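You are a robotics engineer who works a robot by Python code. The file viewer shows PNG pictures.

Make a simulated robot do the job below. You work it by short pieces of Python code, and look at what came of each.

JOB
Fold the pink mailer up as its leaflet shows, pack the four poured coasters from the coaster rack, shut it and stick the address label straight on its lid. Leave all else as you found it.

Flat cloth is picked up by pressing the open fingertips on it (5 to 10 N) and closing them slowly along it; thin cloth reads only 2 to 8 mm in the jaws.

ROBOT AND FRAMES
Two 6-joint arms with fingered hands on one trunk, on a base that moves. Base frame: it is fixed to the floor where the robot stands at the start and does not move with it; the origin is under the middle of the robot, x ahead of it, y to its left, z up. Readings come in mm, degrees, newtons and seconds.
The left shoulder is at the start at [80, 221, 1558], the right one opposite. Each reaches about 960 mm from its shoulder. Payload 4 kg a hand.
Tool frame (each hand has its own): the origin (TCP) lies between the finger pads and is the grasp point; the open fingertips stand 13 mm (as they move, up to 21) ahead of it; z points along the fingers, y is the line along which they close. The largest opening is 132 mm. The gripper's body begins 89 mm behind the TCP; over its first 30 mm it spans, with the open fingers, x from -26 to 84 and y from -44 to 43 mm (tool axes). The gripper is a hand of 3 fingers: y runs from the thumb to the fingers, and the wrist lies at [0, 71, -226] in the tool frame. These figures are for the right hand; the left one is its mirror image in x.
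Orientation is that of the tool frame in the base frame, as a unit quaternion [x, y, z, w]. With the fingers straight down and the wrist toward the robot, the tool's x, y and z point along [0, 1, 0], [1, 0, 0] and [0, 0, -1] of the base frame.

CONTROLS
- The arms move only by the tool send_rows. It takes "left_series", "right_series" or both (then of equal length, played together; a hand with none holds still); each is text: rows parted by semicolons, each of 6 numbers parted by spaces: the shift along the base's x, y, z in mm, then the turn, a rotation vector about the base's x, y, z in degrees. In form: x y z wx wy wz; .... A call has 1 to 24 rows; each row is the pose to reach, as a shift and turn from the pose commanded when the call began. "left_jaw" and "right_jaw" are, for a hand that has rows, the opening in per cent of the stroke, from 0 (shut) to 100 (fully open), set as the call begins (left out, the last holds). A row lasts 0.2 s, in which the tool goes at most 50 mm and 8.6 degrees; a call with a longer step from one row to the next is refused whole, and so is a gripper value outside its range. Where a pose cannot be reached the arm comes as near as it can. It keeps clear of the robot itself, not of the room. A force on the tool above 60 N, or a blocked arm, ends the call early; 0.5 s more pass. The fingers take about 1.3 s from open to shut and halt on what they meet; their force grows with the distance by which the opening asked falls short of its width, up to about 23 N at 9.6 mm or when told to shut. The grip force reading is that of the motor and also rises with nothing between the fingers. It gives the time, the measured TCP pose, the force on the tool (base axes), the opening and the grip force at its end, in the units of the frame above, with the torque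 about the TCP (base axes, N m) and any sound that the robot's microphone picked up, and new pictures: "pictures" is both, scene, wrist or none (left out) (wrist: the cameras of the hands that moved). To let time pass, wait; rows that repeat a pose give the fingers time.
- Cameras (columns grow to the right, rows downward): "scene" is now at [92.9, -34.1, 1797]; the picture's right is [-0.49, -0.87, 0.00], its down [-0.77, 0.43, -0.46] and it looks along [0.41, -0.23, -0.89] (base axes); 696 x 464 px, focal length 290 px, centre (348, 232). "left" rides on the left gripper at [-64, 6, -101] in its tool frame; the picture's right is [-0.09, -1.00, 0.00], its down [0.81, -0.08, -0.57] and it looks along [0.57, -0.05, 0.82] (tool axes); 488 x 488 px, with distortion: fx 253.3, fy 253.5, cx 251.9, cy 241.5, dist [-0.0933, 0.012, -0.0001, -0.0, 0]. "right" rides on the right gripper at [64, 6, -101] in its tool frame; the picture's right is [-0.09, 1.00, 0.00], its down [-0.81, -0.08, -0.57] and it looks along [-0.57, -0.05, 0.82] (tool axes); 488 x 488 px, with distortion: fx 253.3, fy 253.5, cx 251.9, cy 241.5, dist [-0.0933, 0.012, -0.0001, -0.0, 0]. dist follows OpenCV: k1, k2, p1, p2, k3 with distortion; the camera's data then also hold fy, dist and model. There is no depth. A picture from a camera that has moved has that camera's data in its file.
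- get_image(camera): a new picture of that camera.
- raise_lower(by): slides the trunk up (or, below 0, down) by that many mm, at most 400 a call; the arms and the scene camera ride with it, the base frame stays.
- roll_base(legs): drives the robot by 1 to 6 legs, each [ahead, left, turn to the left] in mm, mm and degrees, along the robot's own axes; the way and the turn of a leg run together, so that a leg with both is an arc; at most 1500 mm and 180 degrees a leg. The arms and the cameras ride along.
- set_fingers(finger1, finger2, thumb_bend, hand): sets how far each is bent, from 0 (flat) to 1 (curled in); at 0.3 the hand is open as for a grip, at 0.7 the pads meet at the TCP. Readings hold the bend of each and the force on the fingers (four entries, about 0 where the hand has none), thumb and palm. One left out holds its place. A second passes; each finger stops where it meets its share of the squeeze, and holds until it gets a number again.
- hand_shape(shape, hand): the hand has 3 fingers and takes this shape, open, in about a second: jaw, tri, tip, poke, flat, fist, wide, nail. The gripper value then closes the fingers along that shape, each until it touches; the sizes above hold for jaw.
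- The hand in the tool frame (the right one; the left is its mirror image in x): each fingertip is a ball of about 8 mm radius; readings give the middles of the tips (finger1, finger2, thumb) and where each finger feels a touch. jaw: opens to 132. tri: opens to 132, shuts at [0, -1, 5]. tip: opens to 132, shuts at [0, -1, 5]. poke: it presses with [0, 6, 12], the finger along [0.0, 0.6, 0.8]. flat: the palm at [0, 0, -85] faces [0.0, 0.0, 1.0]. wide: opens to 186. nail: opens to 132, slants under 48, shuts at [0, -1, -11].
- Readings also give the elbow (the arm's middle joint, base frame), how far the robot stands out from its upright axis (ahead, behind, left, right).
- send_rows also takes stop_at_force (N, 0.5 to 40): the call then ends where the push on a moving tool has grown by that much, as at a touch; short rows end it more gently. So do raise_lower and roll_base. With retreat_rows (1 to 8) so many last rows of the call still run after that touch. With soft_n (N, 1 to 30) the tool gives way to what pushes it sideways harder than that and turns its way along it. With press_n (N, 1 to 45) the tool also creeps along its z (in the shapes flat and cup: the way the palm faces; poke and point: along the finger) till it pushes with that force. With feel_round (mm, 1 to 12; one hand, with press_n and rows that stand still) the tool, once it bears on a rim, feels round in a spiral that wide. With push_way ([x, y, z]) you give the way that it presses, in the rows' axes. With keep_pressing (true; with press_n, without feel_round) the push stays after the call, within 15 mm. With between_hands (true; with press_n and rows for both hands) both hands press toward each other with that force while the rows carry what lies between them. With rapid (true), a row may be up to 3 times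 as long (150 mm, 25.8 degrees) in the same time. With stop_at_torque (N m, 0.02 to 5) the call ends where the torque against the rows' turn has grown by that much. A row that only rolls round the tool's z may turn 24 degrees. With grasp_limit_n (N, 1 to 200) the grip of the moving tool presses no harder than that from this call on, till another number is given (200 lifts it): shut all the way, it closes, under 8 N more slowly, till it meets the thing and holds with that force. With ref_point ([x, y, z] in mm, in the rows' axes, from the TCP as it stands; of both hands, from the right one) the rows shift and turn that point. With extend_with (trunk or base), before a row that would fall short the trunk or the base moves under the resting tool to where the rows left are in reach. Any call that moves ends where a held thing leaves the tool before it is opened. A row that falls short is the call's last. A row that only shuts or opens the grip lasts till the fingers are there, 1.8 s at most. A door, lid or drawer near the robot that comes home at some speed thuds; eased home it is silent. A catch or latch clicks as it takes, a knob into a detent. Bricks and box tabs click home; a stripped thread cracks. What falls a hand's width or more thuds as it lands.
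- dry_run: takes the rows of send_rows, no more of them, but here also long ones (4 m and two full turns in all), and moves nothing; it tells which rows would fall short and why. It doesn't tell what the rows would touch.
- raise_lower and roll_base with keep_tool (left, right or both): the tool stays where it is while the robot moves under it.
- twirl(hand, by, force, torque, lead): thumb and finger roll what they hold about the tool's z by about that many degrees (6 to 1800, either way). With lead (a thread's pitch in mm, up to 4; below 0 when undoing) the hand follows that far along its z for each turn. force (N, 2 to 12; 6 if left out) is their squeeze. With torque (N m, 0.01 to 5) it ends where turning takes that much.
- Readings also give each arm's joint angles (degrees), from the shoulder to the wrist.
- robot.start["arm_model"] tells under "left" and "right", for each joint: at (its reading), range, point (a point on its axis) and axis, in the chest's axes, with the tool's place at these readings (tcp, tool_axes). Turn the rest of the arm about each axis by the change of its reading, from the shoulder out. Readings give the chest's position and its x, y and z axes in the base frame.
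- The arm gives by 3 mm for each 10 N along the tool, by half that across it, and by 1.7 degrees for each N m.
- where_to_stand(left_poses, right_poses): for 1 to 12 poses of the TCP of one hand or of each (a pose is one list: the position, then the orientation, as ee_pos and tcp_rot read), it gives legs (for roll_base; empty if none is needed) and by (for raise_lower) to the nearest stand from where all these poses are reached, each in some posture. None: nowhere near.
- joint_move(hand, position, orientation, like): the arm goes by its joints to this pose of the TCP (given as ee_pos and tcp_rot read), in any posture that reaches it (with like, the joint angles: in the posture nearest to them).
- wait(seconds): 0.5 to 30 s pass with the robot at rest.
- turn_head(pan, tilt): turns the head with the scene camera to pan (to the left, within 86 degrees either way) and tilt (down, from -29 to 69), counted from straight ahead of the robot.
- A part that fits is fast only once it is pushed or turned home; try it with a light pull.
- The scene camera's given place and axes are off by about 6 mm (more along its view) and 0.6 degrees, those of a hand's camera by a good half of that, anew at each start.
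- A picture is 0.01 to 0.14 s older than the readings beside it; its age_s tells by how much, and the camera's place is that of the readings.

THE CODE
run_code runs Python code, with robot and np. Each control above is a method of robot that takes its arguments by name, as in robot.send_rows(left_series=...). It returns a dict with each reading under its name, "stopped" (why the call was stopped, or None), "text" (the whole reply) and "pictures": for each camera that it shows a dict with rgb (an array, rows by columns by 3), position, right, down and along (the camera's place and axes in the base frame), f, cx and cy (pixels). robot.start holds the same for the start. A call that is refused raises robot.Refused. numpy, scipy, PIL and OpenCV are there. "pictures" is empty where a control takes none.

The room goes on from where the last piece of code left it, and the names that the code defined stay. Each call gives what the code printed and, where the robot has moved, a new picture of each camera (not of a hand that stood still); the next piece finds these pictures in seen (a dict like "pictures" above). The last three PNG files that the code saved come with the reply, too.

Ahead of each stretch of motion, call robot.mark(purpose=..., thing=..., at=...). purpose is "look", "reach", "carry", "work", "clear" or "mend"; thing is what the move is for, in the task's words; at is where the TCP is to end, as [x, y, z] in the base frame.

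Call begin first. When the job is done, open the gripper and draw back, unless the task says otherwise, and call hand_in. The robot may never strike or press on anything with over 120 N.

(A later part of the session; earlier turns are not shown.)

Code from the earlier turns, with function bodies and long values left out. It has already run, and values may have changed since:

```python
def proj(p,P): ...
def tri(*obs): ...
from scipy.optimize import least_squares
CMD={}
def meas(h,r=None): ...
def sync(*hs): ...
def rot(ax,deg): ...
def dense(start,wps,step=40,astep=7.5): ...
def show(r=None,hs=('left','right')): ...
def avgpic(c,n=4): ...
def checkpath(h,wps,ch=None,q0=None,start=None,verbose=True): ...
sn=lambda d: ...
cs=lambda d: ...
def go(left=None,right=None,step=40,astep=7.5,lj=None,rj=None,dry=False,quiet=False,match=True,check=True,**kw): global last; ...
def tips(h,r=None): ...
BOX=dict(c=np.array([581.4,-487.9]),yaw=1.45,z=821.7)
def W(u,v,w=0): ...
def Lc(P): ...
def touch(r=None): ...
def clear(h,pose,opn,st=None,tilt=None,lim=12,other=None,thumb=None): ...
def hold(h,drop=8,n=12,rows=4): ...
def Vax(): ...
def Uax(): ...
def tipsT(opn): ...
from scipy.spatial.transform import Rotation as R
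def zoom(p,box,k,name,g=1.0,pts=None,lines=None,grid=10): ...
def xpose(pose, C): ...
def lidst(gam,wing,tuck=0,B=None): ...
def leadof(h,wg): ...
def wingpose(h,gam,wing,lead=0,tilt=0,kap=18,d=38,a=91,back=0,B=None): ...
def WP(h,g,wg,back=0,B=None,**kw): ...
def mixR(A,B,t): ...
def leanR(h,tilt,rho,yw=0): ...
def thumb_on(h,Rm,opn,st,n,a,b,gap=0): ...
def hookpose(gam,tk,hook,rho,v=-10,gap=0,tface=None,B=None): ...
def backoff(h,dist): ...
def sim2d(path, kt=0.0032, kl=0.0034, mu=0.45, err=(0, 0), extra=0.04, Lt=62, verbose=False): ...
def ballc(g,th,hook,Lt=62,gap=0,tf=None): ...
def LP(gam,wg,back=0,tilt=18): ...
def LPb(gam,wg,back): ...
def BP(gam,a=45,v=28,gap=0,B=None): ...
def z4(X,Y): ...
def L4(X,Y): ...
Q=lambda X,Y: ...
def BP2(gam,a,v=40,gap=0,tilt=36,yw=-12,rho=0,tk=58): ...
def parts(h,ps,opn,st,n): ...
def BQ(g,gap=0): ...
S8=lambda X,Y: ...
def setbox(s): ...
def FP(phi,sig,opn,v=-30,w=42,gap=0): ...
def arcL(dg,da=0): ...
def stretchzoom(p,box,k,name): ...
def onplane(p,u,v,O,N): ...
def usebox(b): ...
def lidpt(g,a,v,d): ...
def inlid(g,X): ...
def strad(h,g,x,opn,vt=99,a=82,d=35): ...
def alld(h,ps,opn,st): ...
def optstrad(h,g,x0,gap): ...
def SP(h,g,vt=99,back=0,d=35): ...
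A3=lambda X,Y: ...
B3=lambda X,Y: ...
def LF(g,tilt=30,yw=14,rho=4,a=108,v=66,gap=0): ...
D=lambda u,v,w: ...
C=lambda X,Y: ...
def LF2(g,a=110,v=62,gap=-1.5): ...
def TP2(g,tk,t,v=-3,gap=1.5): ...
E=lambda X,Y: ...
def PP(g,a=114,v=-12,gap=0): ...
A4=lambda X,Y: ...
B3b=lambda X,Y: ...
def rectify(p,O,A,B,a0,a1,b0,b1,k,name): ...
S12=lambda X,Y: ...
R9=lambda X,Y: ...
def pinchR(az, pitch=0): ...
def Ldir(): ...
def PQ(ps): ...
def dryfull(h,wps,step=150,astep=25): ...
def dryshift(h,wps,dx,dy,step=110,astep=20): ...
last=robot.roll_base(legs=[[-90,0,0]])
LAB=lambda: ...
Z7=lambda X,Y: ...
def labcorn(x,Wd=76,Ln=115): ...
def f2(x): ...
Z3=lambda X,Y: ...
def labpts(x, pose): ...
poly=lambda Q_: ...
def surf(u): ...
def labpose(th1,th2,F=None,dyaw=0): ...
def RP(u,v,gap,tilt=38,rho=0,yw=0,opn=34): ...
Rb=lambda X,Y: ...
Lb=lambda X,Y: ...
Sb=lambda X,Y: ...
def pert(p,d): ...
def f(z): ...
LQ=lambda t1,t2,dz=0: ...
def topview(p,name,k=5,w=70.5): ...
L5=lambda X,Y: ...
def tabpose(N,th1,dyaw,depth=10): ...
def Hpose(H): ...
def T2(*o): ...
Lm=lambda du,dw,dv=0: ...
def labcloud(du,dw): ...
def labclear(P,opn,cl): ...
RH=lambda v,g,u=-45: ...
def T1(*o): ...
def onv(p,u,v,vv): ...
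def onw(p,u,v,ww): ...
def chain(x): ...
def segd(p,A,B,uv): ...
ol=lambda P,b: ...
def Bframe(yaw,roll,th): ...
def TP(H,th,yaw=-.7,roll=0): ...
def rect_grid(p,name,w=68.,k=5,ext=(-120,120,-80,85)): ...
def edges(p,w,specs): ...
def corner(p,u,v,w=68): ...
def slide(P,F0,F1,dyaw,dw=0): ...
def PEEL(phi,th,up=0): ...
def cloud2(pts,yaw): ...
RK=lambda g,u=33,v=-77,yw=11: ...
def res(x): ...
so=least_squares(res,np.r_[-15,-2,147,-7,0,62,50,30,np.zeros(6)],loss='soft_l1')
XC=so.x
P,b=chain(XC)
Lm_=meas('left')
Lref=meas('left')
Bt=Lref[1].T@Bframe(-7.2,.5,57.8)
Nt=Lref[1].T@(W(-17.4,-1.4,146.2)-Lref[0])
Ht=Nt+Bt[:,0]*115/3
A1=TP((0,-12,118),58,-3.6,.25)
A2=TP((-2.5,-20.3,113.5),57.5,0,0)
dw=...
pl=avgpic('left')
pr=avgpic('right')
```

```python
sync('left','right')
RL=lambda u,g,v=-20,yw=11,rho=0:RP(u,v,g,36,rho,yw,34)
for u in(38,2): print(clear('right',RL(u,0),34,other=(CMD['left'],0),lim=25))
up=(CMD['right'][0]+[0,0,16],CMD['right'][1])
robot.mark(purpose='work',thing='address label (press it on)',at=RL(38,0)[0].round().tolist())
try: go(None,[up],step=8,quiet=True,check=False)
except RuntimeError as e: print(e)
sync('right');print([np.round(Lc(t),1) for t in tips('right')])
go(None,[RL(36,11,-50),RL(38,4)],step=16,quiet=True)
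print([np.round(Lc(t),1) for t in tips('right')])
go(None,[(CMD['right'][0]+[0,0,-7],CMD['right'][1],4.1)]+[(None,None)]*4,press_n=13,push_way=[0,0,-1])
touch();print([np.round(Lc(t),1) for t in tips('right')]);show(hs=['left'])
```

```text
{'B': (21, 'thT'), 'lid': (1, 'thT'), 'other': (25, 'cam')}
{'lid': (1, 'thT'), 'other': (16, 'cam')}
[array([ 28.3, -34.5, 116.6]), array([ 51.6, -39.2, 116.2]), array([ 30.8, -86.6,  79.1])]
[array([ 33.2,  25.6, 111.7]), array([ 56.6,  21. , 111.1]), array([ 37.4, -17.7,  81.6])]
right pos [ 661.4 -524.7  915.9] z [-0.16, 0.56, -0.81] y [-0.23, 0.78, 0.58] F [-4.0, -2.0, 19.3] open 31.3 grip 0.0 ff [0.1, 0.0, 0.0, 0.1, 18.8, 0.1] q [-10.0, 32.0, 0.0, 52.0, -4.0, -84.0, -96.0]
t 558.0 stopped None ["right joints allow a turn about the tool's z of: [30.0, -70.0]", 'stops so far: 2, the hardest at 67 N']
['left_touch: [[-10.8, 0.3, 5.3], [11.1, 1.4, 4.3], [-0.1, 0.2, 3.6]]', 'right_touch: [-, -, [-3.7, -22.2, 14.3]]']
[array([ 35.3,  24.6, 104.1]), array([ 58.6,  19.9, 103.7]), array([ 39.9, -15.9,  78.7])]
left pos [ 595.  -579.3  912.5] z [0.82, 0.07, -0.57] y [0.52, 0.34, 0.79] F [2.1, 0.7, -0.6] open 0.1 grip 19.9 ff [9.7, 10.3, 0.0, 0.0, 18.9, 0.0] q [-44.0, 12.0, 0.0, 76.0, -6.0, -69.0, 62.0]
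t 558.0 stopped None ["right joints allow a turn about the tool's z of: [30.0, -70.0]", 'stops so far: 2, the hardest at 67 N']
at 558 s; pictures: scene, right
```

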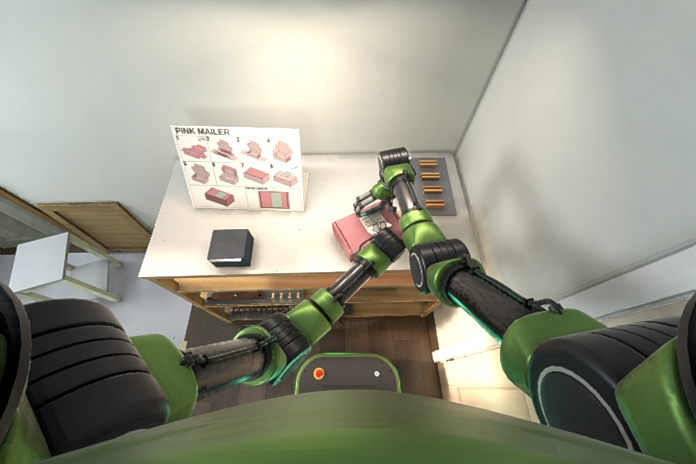

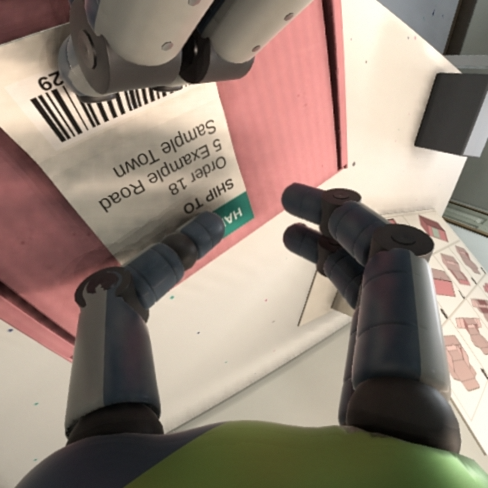

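```python
robot.mark(purpose='work',thing='address label (press and pin its middle)',at=RL(2,0)[0].round().tolist())
up=(CMD['right'][0]+[0,0,21],CMD['right'][1])
try: go(None,[up],step=11,quiet=True,check=False)
except RuntimeError as e: print(e)
sync('right');print([np.round(Lc(t),1) for t in tips('right')])
go(None,[RL(18,11,-22),RL(1,4,-23)],step=14,quiet=True)
print([np.round(Lc(t),1) for t in tips('right')])
hold('right',drop=6,n=15,rows=5)
touch();print([np.round(Lc(t),1) for t in tips('right')]);show(hs=['left'])
pl=avgpic('left');rect_grid(pl,'l.png')
e2=edges(pl,68,{'front':('u',-65,(-85,-25),2.5)})
```

```text
[array([ 33.9,  25.1, 117.3]), array([ 57.3,  20.4, 116.8]), array([ 36.3, -28.1,  78. ])]
[array([ -3.9,  19.4, 110.3]), array([ 19.4,  14.7, 109.8]), array([ -1.1, -23.5,  81.1])]
right pos [ 630.9 -548.3  913.2] z [-0.16, 0.56, -0.81] y [-0.23, 0.78, 0.58] F [-2.4, -2.1, 17.1] open 32.1 grip 0.1 ff [0.1, 0.0, 0.0, 0.0, 17.5, 0.1] q [-8.0, 25.0, 0.0, 64.0, -4.0, -88.0, -98.0]
t 562.3 stopped None ["right joints allow a turn about the tool's z of: [60.0, -70.0]", 'stops so far: 2, the hardest at 67 N']
['left_touch: [[-10.8, 0.3, 3.7], [10.8, -0.8, 3.8], [-0.3, -0.7, 5.1]]', 'right_touch: [-, -, [2.9, -21.9, 13.1]]']
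[array([ -2.6,  17.6, 101.4]), array([ 20.8,  12.9, 101. ]), array([  2. , -22.9,  76.1])]
left pos [ 594.9 -579.1  911.5] z [0.82, 0.07, -0.57] y [0.52, 0.34, 0.78] F [3.2, 0.1, -3.7] open 0.1 grip 20.1 ff [9.5, 8.8, 0.0, 0.1, 19.8, 0.0] q [-44.0, 12.0, 0.0, 76.0, -5.0, -69.0, 62.0]
t 562.3 stopped None ["right joints allow a turn about the tool's z of: [60.0, -70.0]", 'stops so far: 2, the hardest at 67 N']
front at -55.0 : -66.9 yaw -0.04 rms 0.04 31 31
at 562 s; pictures: scene, right, l.png
```

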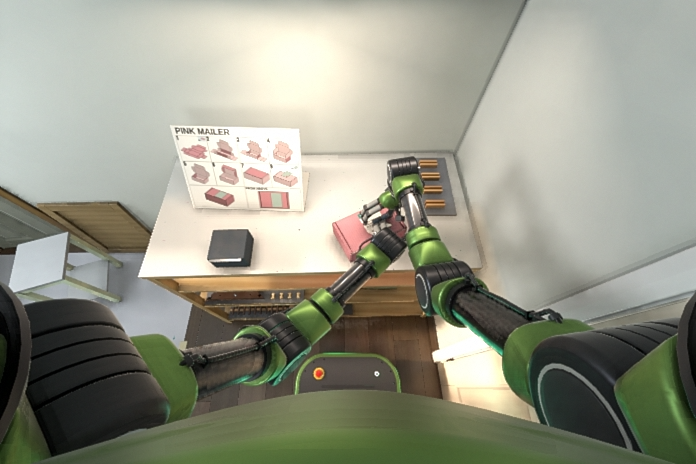

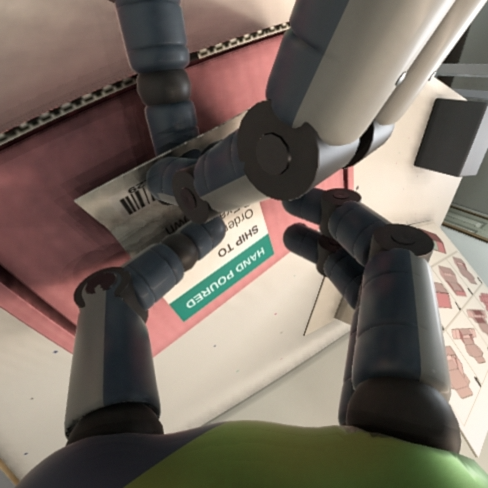

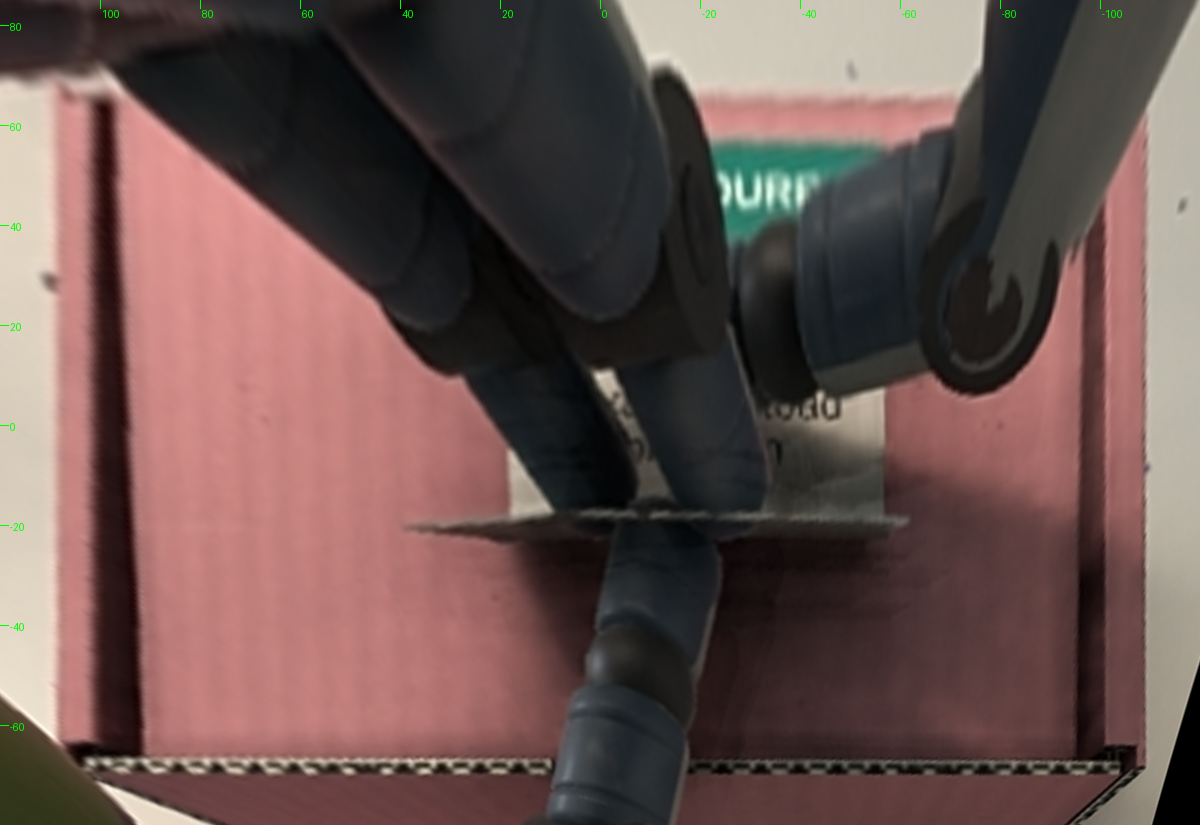

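```python
sync('left');Lq=CMD['left'];Rq=meas('right')
th0=Lc(tips('left')[2]);H1=np.array([-19,-19.5,67.5]);print(th0,np.hypot(*(th0-H1)[[0,2]]))
opn=12
def thumbpose(dang,dpitch,out=0):
    c=W(*H1);t=W(*th0);t2=c+rot(Vax(),dang)@(t-c);Rm=rot(Vax(),dpitch)@Lq[1]
    a=rot(Vax(),44+dang)@Uax()
    return (t2-a*out-Rm@tipsT(opn)[2],Rm)
rel=[thumbpose(2,0),thumbpose(12,-2),thumbpose(22,-4),thumbpose(22,-4,10)]
rel.append((rel[-1][0]+D(-22,6,12),rel[-1][1]))
for P in rel:
    print([np.round(Lc(P[0]+P[1]@t)).tolist() for t in tipsT(opn)],clear('left',P,opn,lim=10),clear('right',Rq,34,other=(P,opn),lim=30).get('other'))
print(checkpath('left',rel))
```

```text
[-43.09 -20.54  80.93] 27.579312348661798
[[-22.0, -7.0, 101.0], [-27.0, -30.0, 107.0], [-43.0, -21.0, 82.0]] {'F': (3, 'th2'), 'lid': (7, 'th2'), 'tuck': (7, 'th2')} (8, 'f11')
[[-20.0, -7.0, 106.0], [-25.0, -30.0, 111.0], [-40.0, -21.0, 86.0]] {'F': (6, 'th2'), 'lid': (9, 'th2')} (6, 'f11')
[[-17.0, -7.0, 110.0], [-23.0, -30.0, 115.0], [-36.0, -21.0, 89.0]] {'F': (10, 'th2')} (3, 'f11')
[[-21.0, -7.0, 119.0], [-27.0, -30.0, 124.0], [-40.0, -21.0, 98.0]] {} (4, 'f11')
[[-43.0, -1.0, 131.0], [-49.0, -24.0, 136.0], [-62.0, -15.0, 110.0]] {} (10, 'cam')
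left worst 0.0 end q [-48.  10.   0.  83. -10. -73.  65.] min [-48.  10.   0.  76. -10. -73.  61.] max [-44.  13.   0.  83.  -5. -69.  65.]
(np.float64(9.403970722996225e-13), array([-47.61,   9.69,   0.  ,  83.13, -10.05, -73.44,  64.88]))
at 562 s; pictures: none, as the robot has not moved
```

```python
opn=10
rel=[thumbpose(3,0),thumbpose(12,-4),thumbpose(21,-9),thumbpose(21,-10,10)]
rel.append((rel[-1][0]+D(-24,8,10),rel[-1][1]))
print(clear('right',Rq,34,other=(Lq,0),lim=30))
for P in rel:
    print([np.round(Lc(P[0]+P[1]@t)).tolist() for t in tipsT(opn)],clear('left',P,opn,lim=10),clear('right',Rq,34,other=(P,opn),lim=30).get('other'))
print(checkpath('left',rel),dryfull('left',rel))
```

```text
{'lid': (-4, 'thT'), 'sR': (29, 'th1'), 'iR': (29, 'th1'), 'other': (18, 'cam')}
[[-23.0, -8.0, 100.0], [-28.0, -30.0, 106.0], [-42.0, -21.0, 82.0]] {'F': (3, 'th2'), 'lid': (7, 'th2'), 'tuck': (8, 'th2')} (9, 'f11')
[[-22.0, -8.0, 105.0], [-27.0, -30.0, 110.0], [-40.0, -21.0, 86.0]] {'F': (5, 'th2'), 'lid': (8, 'th2'), 'tuck': (9, 'th2')} (8, 'f11')
[[-21.0, -8.0, 109.0], [-26.0, -30.0, 114.0], [-37.0, -21.0, 89.0]] {'F': (7, 'th1'), 'lid': (9, 'th2')} (8, 'f11')
[[-25.0, -8.0, 119.0], [-31.0, -30.0, 123.0], [-41.0, -21.0, 98.0]] {} (9, 'cam')
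[[-49.0, 0.0, 129.0], [-55.0, -22.0, 133.0], [-65.0, -13.0, 108.0]] {} (12, 'cam')
left worst 0.0 end q [-50.   9.   0.  81. -17. -70.  69.] min [-50.   9.   0.  75. -17. -70.  61.] max [-44.  13.   0.  81.  -5. -66.  69.]
(np.float64(2.482637809348596e-12), array([-50.35,   8.79,   0.  ,  81.22, -17.11, -69.92,  68.56])) (5, 'left hand would fall short: row 4, 5 (row 4: the arm would meet the other arm; short by 8.0 mm and 1.0 degrees; the last pose is in reach with the trunk moved by 50.0 mm; with extend_with the robot looks for a place from which the rows are in reach)')
at 562 s; pictures: scene
```

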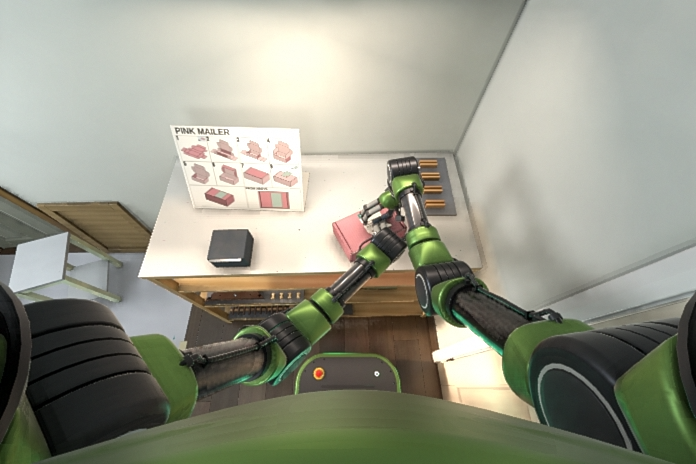

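```python
rel=[thumbpose(3,0),thumbpose(12,-4),thumbpose(20,-9)]
b_=rel[-1];rel+=[(b_[0]+D(-10,2,4),b_[1]),(b_[0]+D(-32,10,9),b_[1])]
for P in rel:
    print([np.round(Lc(P[0]+P[1]@t)).tolist() for t in tipsT(opn)],clear('left',P,opn,lim=10),clear('right',Rq,34,other=(P,opn),lim=30).get('other'))
print(dryfull('left',rel,6,4))
```

```text
[[-23.0, -8.0, 100.0], [-28.0, -30.0, 106.0], [-42.0, -21.0, 82.0]] {'F': (3, 'th2'), 'lid': (7, 'th2'), 'tuck': (8, 'th2')} (9, 'f11')
[[-22.0, -8.0, 105.0], [-27.0, -30.0, 110.0], [-40.0, -21.0, 86.0]] {'F': (5, 'th2'), 'lid': (8, 'th2'), 'tuck': (9, 'th2')} (8, 'f11')
[[-21.0, -8.0, 109.0], [-27.0, -30.0, 114.0], [-37.0, -21.0, 88.0]] {'F': (6, 'th1'), 'lid': (9, 'th2')} (8, 'f11')
[[-31.0, -6.0, 113.0], [-37.0, -28.0, 118.0], [-47.0, -19.0, 92.0]] {'F': (10, 'th2')} (12, 'cam')
[[-53.0, 2.0, 118.0], [-59.0, -20.0, 123.0], [-69.0, -11.0, 97.0]] {} (18, 'cam')
(11, 'left hand would fall short: row 7, 8, 9, 10, 11 (row 7: the arm would meet the other arm; short by 6.0 mm and 0.0 degrees; the last pose is in reach with the trunk moved by 50.0 mm; with extend_with the robot looks for a place from which the rows are in reach)')
at 562 s; pictures: scene
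```

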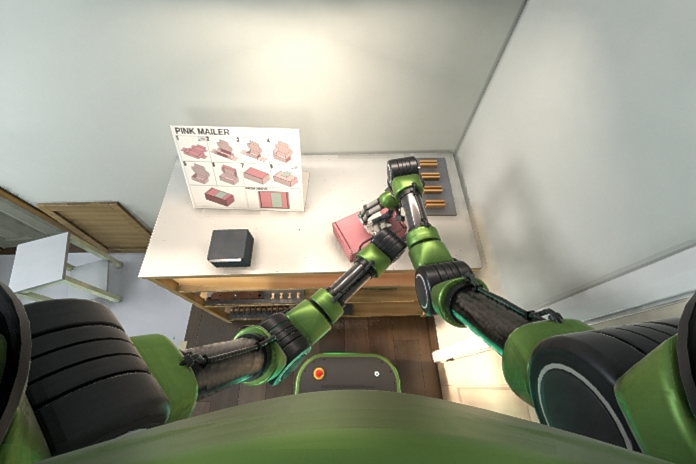

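```python
print(last['left_elbow'],last['right_elbow'])
for h in('left','right'):
    p,Rm=meas(h);print(h,'wrist',Lc(p+Rm@np.array([0,71,-226])).round(),'cam',Lc(p+Rm@np.array([-64 if h=='left' else 64,6,-101])).round(),'elbow',Lc(np.array(last[h+'_elbow'])).round())
def tp2(dang,dpitch,dyaw=0,d=(0,0,0)):
    c=W(*H1);t=W(*th0);t2=c+rot(Vax(),dang)@(t-c);Rm=rot([0,0,1],dyaw)@rot(Vax(),dpitch)@Lq[1]
    return (t2+D(*d)-Rm@tipsT(opn)[2],Rm)
for nm,rel in {'a':[tp2(3,0),tp2(12,-2),tp2(20,-4),tp2(20,-4,0,(-10,2,2)),tp2(20,-4,-4,(-30,12,6))],
 'b':[tp2(3,0),tp2(12,-3,-1),tp2(20,-6,-2),tp2(20,-6,-5,(-10,3,3)),tp2(20,-6,-10,(-30,14,8))],
 'c':[tp2(3,0),tp2(12,-4,0),tp2(20,-9,0),tp2(20,-9,-3,(-10,4,0)),tp2(20,-7,-10,(-30,16,6))]}.items():
    print(nm,dryfull('left',rel,6,4),[clear('right',Rq,34,other=(P,opn),lim=40).get('other') for P in rel],[clear('left',P,opn,lim=7) for P in rel])
```

```text
[202.5, -333.0, 1143.2] [311.0, -664.3, 1181.6]
left wrist [-169.   56.  274.] cam [-128.  -48.  167.] elbow [-278.  380.  321.]
right wrist [-10. -81. 316.] cam [-69. -49. 176.] elbow [-333.   35.  359.]
a (10, 'every row is in reach') [(9, 'f11'), (7, 'f11'), (5, 'f11'), (13, 'f11'), (21, 'cam')] [{'F': (3, 'th2'), 'lid': (7, 'th2')}, {'F': (6, 'th2')}, {}, {}, {}]
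b (10, 'every row is in reach') [(9, 'f11'), (7, 'f11'), (6, 'f11'), (12, 'f11'), (23, 'cam')] [{'F': (3, 'th2'), 'lid': (7, 'th2')}, {'F': (6, 'th2')}, {}, {}, {}]
c (11, 'every row is in reach') [(9, 'f11'), (8, 'f11'), (8, 'f11'), (15, 'f11'), (26, 'cam')] [{'F': (3, 'th2'), 'lid': (7, 'th2')}, {'F': (5, 'th2')}, {'F': (6, 'th1')}, {'F': (6, 'th2')}, {}]
at 562 s; pictures: scene
```

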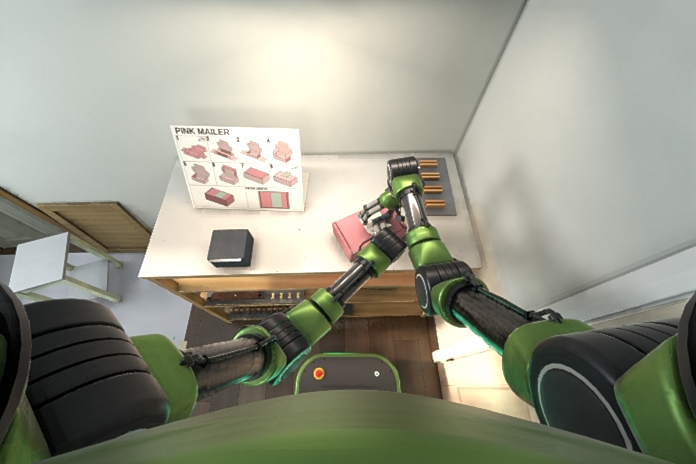

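```python
rel=[tp2(3,0),tp2(12,-3,-1),tp2(21,-7,-2),tp2(21,-7,-5,(-10,3,3)),tp2(21,-6,-10,(-30,14,8))]
print(dryfull('left',rel,6,4))
robot.mark(purpose='clear',thing='address label (let go of its tab)',at=rel[-1][0].round().tolist())
try: go([(P[0],P[1],s) for P,s in zip(rel,(3,3,3,3,6))],None,astep=2.5,lj=opn/132*100,grasp_limit_n=200,stop_at_force=8,check=False)
except RuntimeError as e: print(e)
touch();print([np.round(Lc(t),1) for t in tips('left')]);show(hs=['right'])
pl=avgpic('left');pr=avgpic('right');zoom(pr,(40,40,380,380),3,'r.png',grid=20);zoom(pl,(100,30,420,420),2,'l.png',grid=20)
```

```text
(11, 'every row is in reach')
left pos [ 595.8 -575.8  925.7] z [0.88, 0.03, -0.47] y [0.45, 0.25, 0.86] F [2.7, 0.6, -5.4] open 10.7 grip 0.0 ff [0.1, 0.1, 0.0, 0.1, 0.5, 0.0] q [-46.0, 10.0, 0.0, 79.0, -12.0, -67.0, 60.0]
t 565.3 stopped stopped in row 13 (left hand): the force on the tool changed by as much as was asked; the commanded pose now lies on the row's line, as far along as the tool got ["left joints allow a turn about the tool's z of: [10.0, -70.0]", 'stops so far: 2, the hardest at 67 N', "stopped in row 13 (left hand): the force on the tool changed by as much as was asked; the commanded pose now lies on the row's line, as far along as the tool got"]
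['left_touch: [-, -, [2.0, -5.5, 6.3]]', 'right_touch: [-, -, [-1.1, -33.6, 14.6]]']
[array([-32.2, -29. , 114.4]), array([-25.1,  -7.1, 109.4]), array([-43.7, -17.1,  92. ])]
right pos [ 630.8 -545.9  919.7] z [-0.16, 0.56, -0.81] y [-0.23, 0.78, 0.58] F [-1.8, 1.3, 17.2] open 37.2 grip 0.1 ff [0.0, 0.0, 0.1, 0.1, 17.3, 0.0] q [-8.0, 25.0, 0.0, 65.0, -4.0, -90.0, -98.0]
t 565.3 stopped stopped in row 13 (left hand): the force on the tool changed by as much as was asked; the commanded pose now lies on the row's line, as far along as the tool got ["left joints allow a turn about the tool's z of: [10.0, -70.0]", 'stops so far: 2, the hardest at 67 N', "stopped in row 13 (left hand): the force on the tool changed by as much as was asked; the commanded pose now lies on the row's line, as far along as the tool got"]
at 565 s; pictures: scene, right, left, r.png, l.png
```

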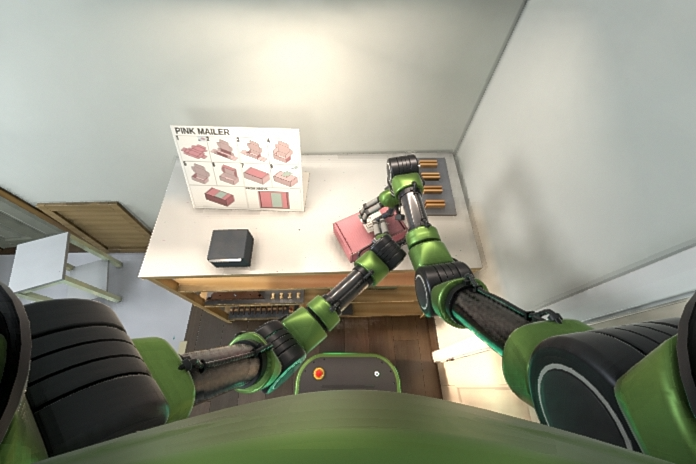

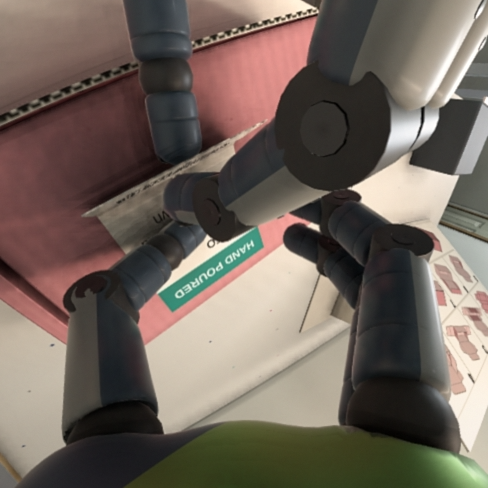

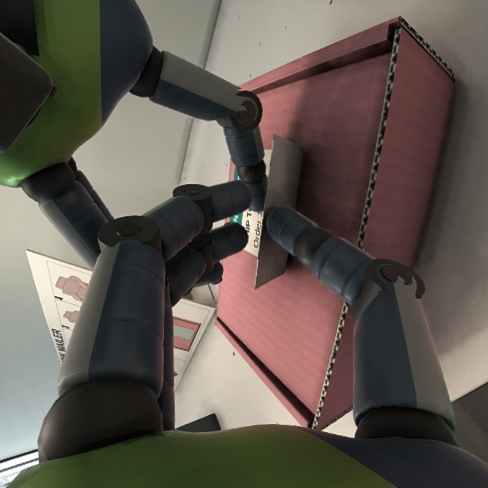

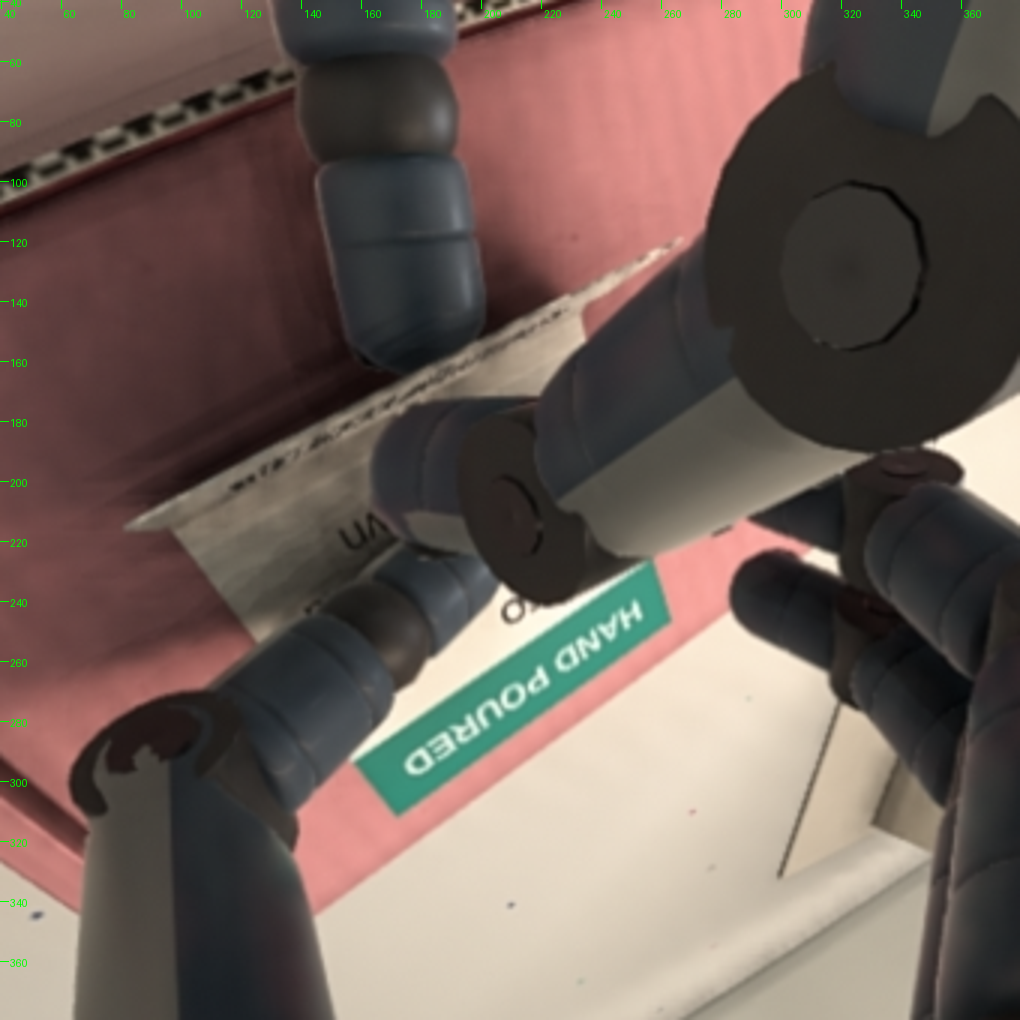

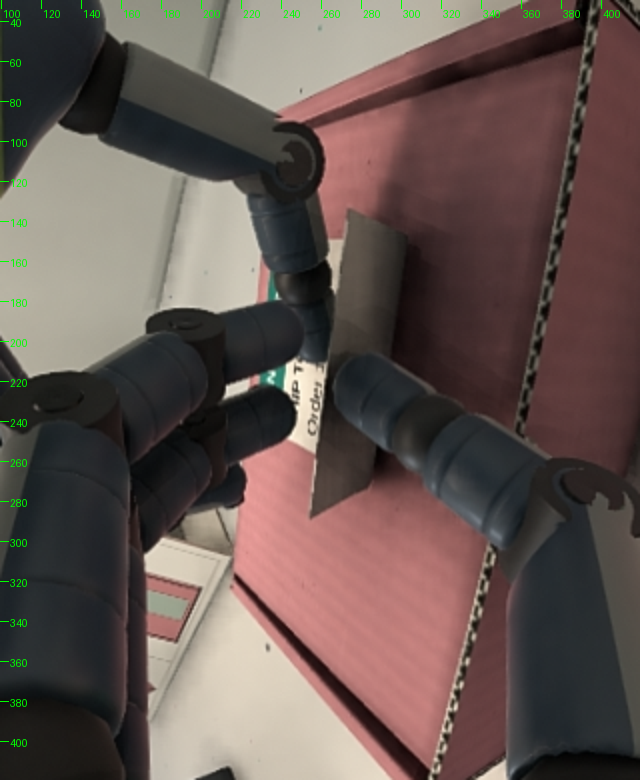

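```python
NR=tri((pl,273.3,134),(pr,81,215));NL=tri((pl,254.5,289.5),(pr,267,119));HR=tri((pl,303,147),(pr,96.5,216))
print([ (Lc(a).round(1),b) for a,b in(NR,NL,HR)])
p,Rm=meas('left');print(Lc(p+Rm@np.array([2,-5.5,6.3])))
rect_grid(pr,'r.png')
r=robot.wait(seconds=.5);print(r['left_force'],r['right_force'],r['left_finger forces']);touch(r);last=r
```

```text
[(array([-38.7, -58.3,  98.9]), [1.1, 1.1]), (array([-38. ,  18.7,  98.9]), [0.2, 0.2]), (array([-23.3, -58.6,  65.2]), [0.7, 0.7])]
[-36.25 -16.76  95.1 ]
[1.6, 0.4, -3.1] [-0.3, 0.1, 14.4] [0.1, 0.1, 0.1, 0.0, 0.4, 0.0]
['left_touch: [-, -, [2.4, -4.7, 8.3]]', 'right_touch: [-, -, [-1.1, -32.0, 14.7]]']
at 566 s; pictures: scene, r.png
```

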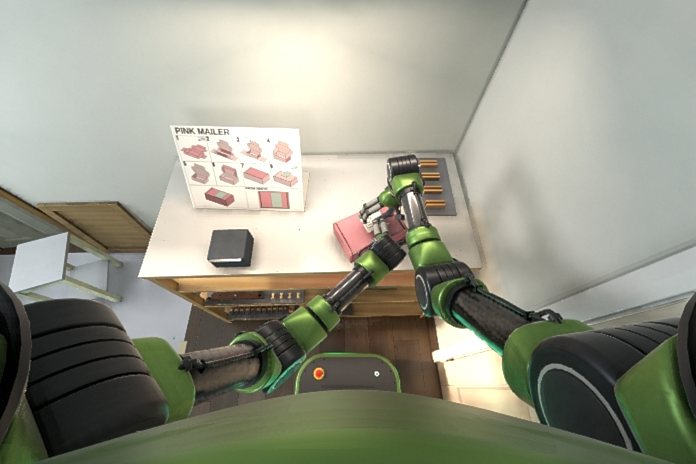

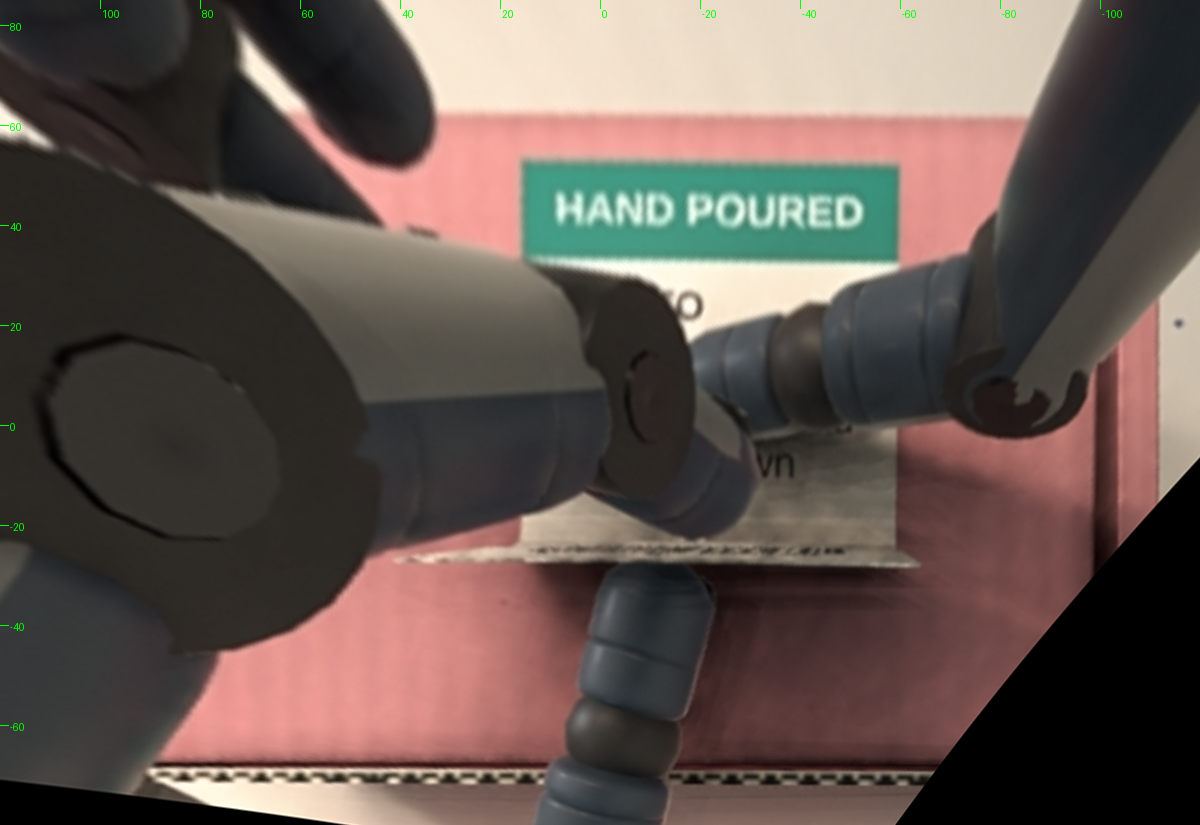

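```python
sync('left');Lq2=CMD['left'];tt=tips('left')[2]
def tp3(d,dpitch=0,dyaw=0):
    Rm=rot([0,0,1],dyaw)@rot(Vax(),dpitch)@Lq2[1];return (tt+D(*d)-Rm@(Lq2[1].T@(tt-Lq2[0])),Rm)
rel=[tp3((-6,1.5,9),0,-3)]
print(dryfull('left',rel,3,4),clear('right',meas('right'),36,other=(rel[0],opn),lim=40).get('other'))
try: go(rel,None,step=1.0,astep=2.5,stop_at_force=7,check=True)
except RuntimeError as e: print(e)
touch();print([np.round(Lc(t),1) for t in tips('left')]);show(hs=['right'])
pl=avgpic('left');pr=avgpic('right');rect_grid(pr,'r.png');zoom(pl,(100,30,420,420),2,'l.png',grid=20)
```

```text
(4, 'every row is in reach') (13, 'cam')
left pos [ 590.4 -579.   937.2] z [0.88, -0.01, -0.47] y [0.46, 0.23, 0.85] F [-0.4, -0.1, 0.8] open 8.5 grip 0.0 ff [0.0, 0.0, 0.0, 0.0, 0.0, 0.0] q [-45.0, 8.0, 0.0, 83.0, -10.0, -68.0, 55.0]
t 569.6 stopped None ["left joints allow a turn about the tool's z of: [10.0, -80.0]", 'stops so far: 2, the hardest at 67 N']
['right_touch: [-, -, [-1.4, -26.1, 15.5]]']
[array([-39.1, -29.7, 125.9]), array([-30.9,  -8.2, 120.9]), array([-49. , -18.1, 101.1])]
right pos [ 632.  -549.3  917.8] z [-0.16, 0.56, -0.82] y [-0.23, 0.78, 0.58] F [-0.3, -6.9, 15.0] open 32.6 grip 0.0 ff [0.1, 0.0, 0.0, 0.1, 15.5, 0.0] q [-8.0, 25.0, 0.0, 64.0, -5.0, -89.0, -98.0]
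t 569.6 stopped None ["left joints allow a turn about the tool's z of: [10.0, -80.0]", 'stops so far: 2, the hardest at 67 N']
at 570 s; pictures: scene, right, left, r.png, l.png
```

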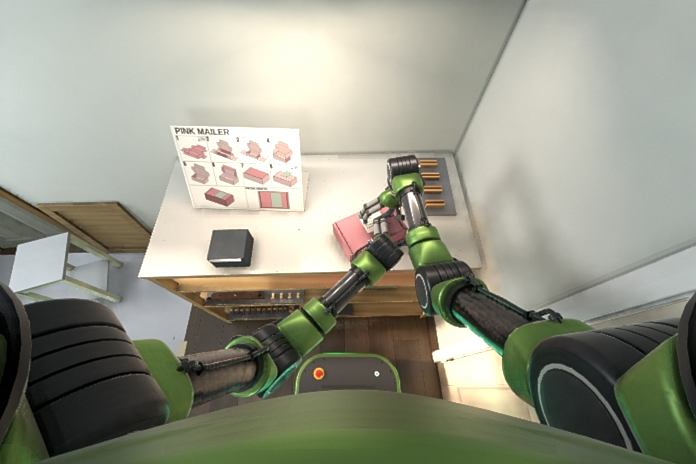

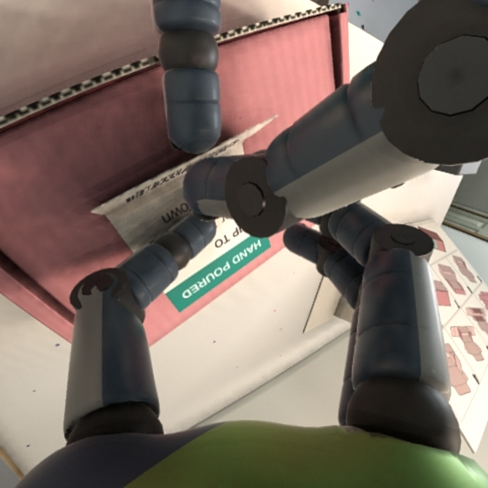

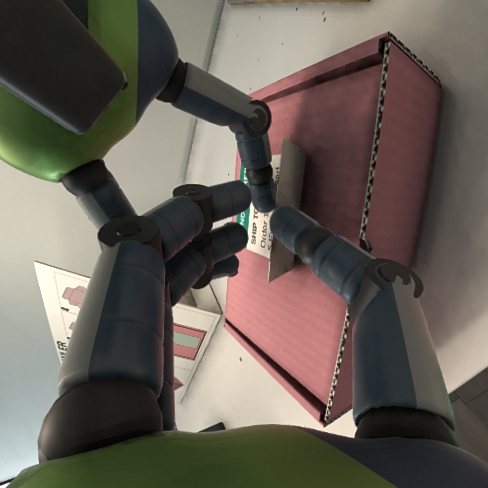

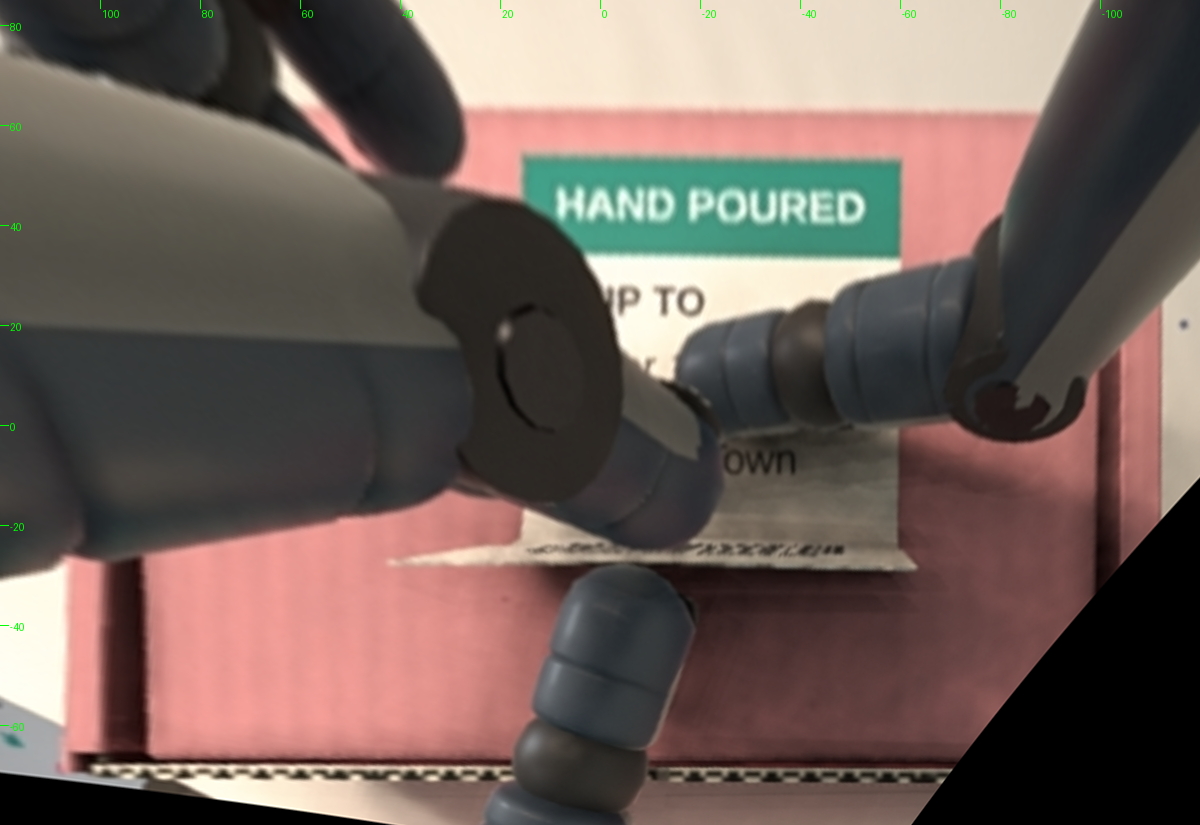

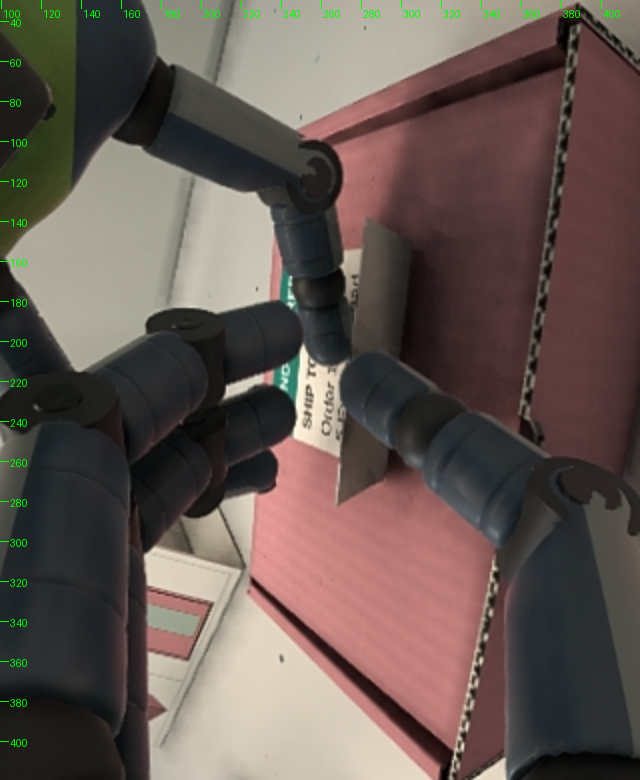

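```python
sync('left');Lq2=CMD['left'];tt=tips('left')[2]
BOX['c']=BOX['c']+D(-3,0,0)[:2]
out=[tp3((-14,8,3),0,-6),tp3((-24,50,14),3,-16),tp3((-20,130,45),8,-30),tp3((-10,190,70),10,-38)]
print(dryfull('left',out,20,6));Rq=meas('right')
for P in dense(CMD['left'],out,15,5): print(clear('left',P,opn,lim=15),clear('right',Rq,33,other=(P,opn),lim=40).get('other'))
print(checkpath('left',out),out[-1][0],out[-1][0]+out[-1][1]@np.array([0,71,-226]))
# thumb stroke: ball rolls on the tab, hinge at H
Hh=np.array([-19.5,66.5])
def TS(ang,s=20,gap=0,v=-20):
    c=Hh+s*np.array([-cs(ang),sn(ang)])+(9+gap)*np.array([sn(ang),cs(ang)]);Rm=RL(0,0)[1]
    return (W(c[0],v,c[1])-Rm@tipsT(34)[2],Rm)
st_=[TS(63,22,7),TS(55,22),TS(40,21),TS(25,20),TS(12,19.5),TS(5,19.5)]
for P in st_: print([np.round(Lc(P[0]+P[1]@t)).tolist() for t in tipsT(34)],clear('right',P,34,other=(out[-1],opn),lim=12))
print(checkpath('right',st_))
```

```text
(13, 'every row is in reach')
{} (17, 'cam')
{} (20, 'cam')
{} (25, 'f11')
{} (28, 'f11')
{} (35, 'f11')
{} None
{} None
{} None
{} None
{} None
{} None
{} None
{} None
{} None
{} None
{} None
left worst 0.0 end q [ -11.  -12.    0.  119.   19. -101.  -13.] min [ -45.  -12.    0.   87.   -7. -101.  -13.] max [-11.   5.   0. 119.  19. -69.  48.]
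(np.float64(1.2830488830930756e-12), array([ -10.7 ,  -12.05,    0.  ,  119.07,   18.64, -100.64,  -13.03])) [ 498.2  -417.3  1006.35] [ 410.07 -305.56 1195.73]
[[-19.0, 23.0, 123.0], [4.0, 18.0, 123.0], [-15.0, -20.0, 93.0]] {}
[[-29.0, 23.0, 119.0], [-5.0, 18.0, 119.0], [-25.0, -20.0, 90.0]] {}
[[-34.0, 23.0, 116.0], [-10.0, 18.0, 116.0], [-30.0, -20.0, 87.0]] {'lid': (12, 'thT')}
[[-38.0, 23.0, 113.0], [-14.0, 18.0, 113.0], [-34.0, -20.0, 83.0]] {'lid': (8, 'thT')}
[[-41.0, 23.0, 109.0], [-17.0, 18.0, 109.0], [-37.0, -20.0, 79.0]] {'lid': (4, 'thT')}
[[-42.0, 23.0, 107.0], [-19.0, 18.0, 107.0], [-38.0, -20.0, 77.0]] {'lid': (2, 'thT')}
right worst 0.0 end q [  -7.   18.    0.   75.   -4.  -92. -100.] min [  -8.   18.    0.   72.   -4.  -94. -100.] max [ -7.  22.   0.  75.  -4. -92. -99.]
(np.float64(1.0431611881288066e-11), array([ -6.64,  18.19,   0.  ,  74.75,  -3.88, -92.41, -99.78]))
at 570 s; pictures: scene
```

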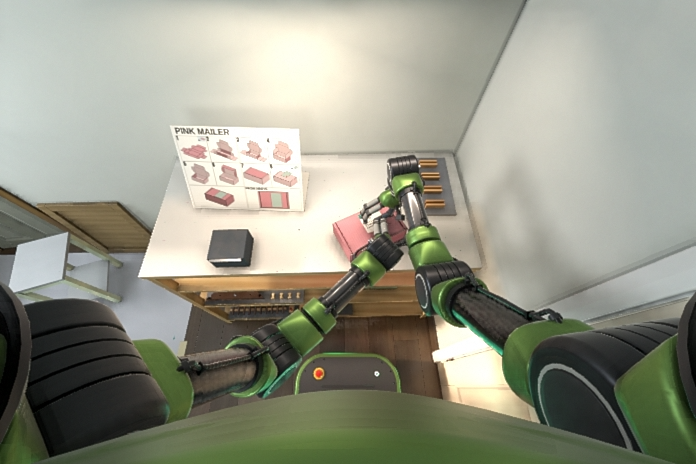

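```python
out=[tp3((-14,8,3),0,-6),tp3((-22,50,14),3,-16),tp3((-10,130,45),8,-28),tp3((15,195,70),10,-34)]
robot.mark(purpose='clear',thing='address label',at=out[-1][0].round().tolist())
go([(out[0][0],out[0][1],9)]+out[1:],None,step=28,astep=6)
show(hs=['right']);pr=avgpic('right');pl=avgpic('left');rect_grid(pr,'r.png')
```

```text
left pos [ 515.7 -398.9 1005.1] z [0.63, -0.49, -0.6] y [0.65, -0.08, 0.75] F [0.2, -0.2, 0.0] open 8.5 grip 0.0 ff [0.0, 0.0, 0.1, 0.1, 0.1, 0.0] q [-8.0, -12.0, 0.0, 119.0, 18.0, -100.0, -12.0]
t 572.8 stopped None ["left joints allow a turn about the tool's z of: [330.0, -300.0]", 'stops so far: 2, the hardest at 67 N']
right pos [ 632.4 -548.6  918.2] z [-0.16, 0.56, -0.81] y [-0.23, 0.78, 0.58] F [0.6, -4.8, 15.5] open 33.7 grip 0.0 ff [0.0, 0.0, 0.0, 0.0, 15.8, 0.0] q [-8.0, 25.0, 0.0, 64.0, -4.0, -89.0, -98.0]
t 572.8 stopped None ["left joints allow a turn about the tool's z of: [330.0, -300.0]", 'stops so far: 2, the hardest at 67 N']
at 573 s; pictures: scene, left, r.png
```

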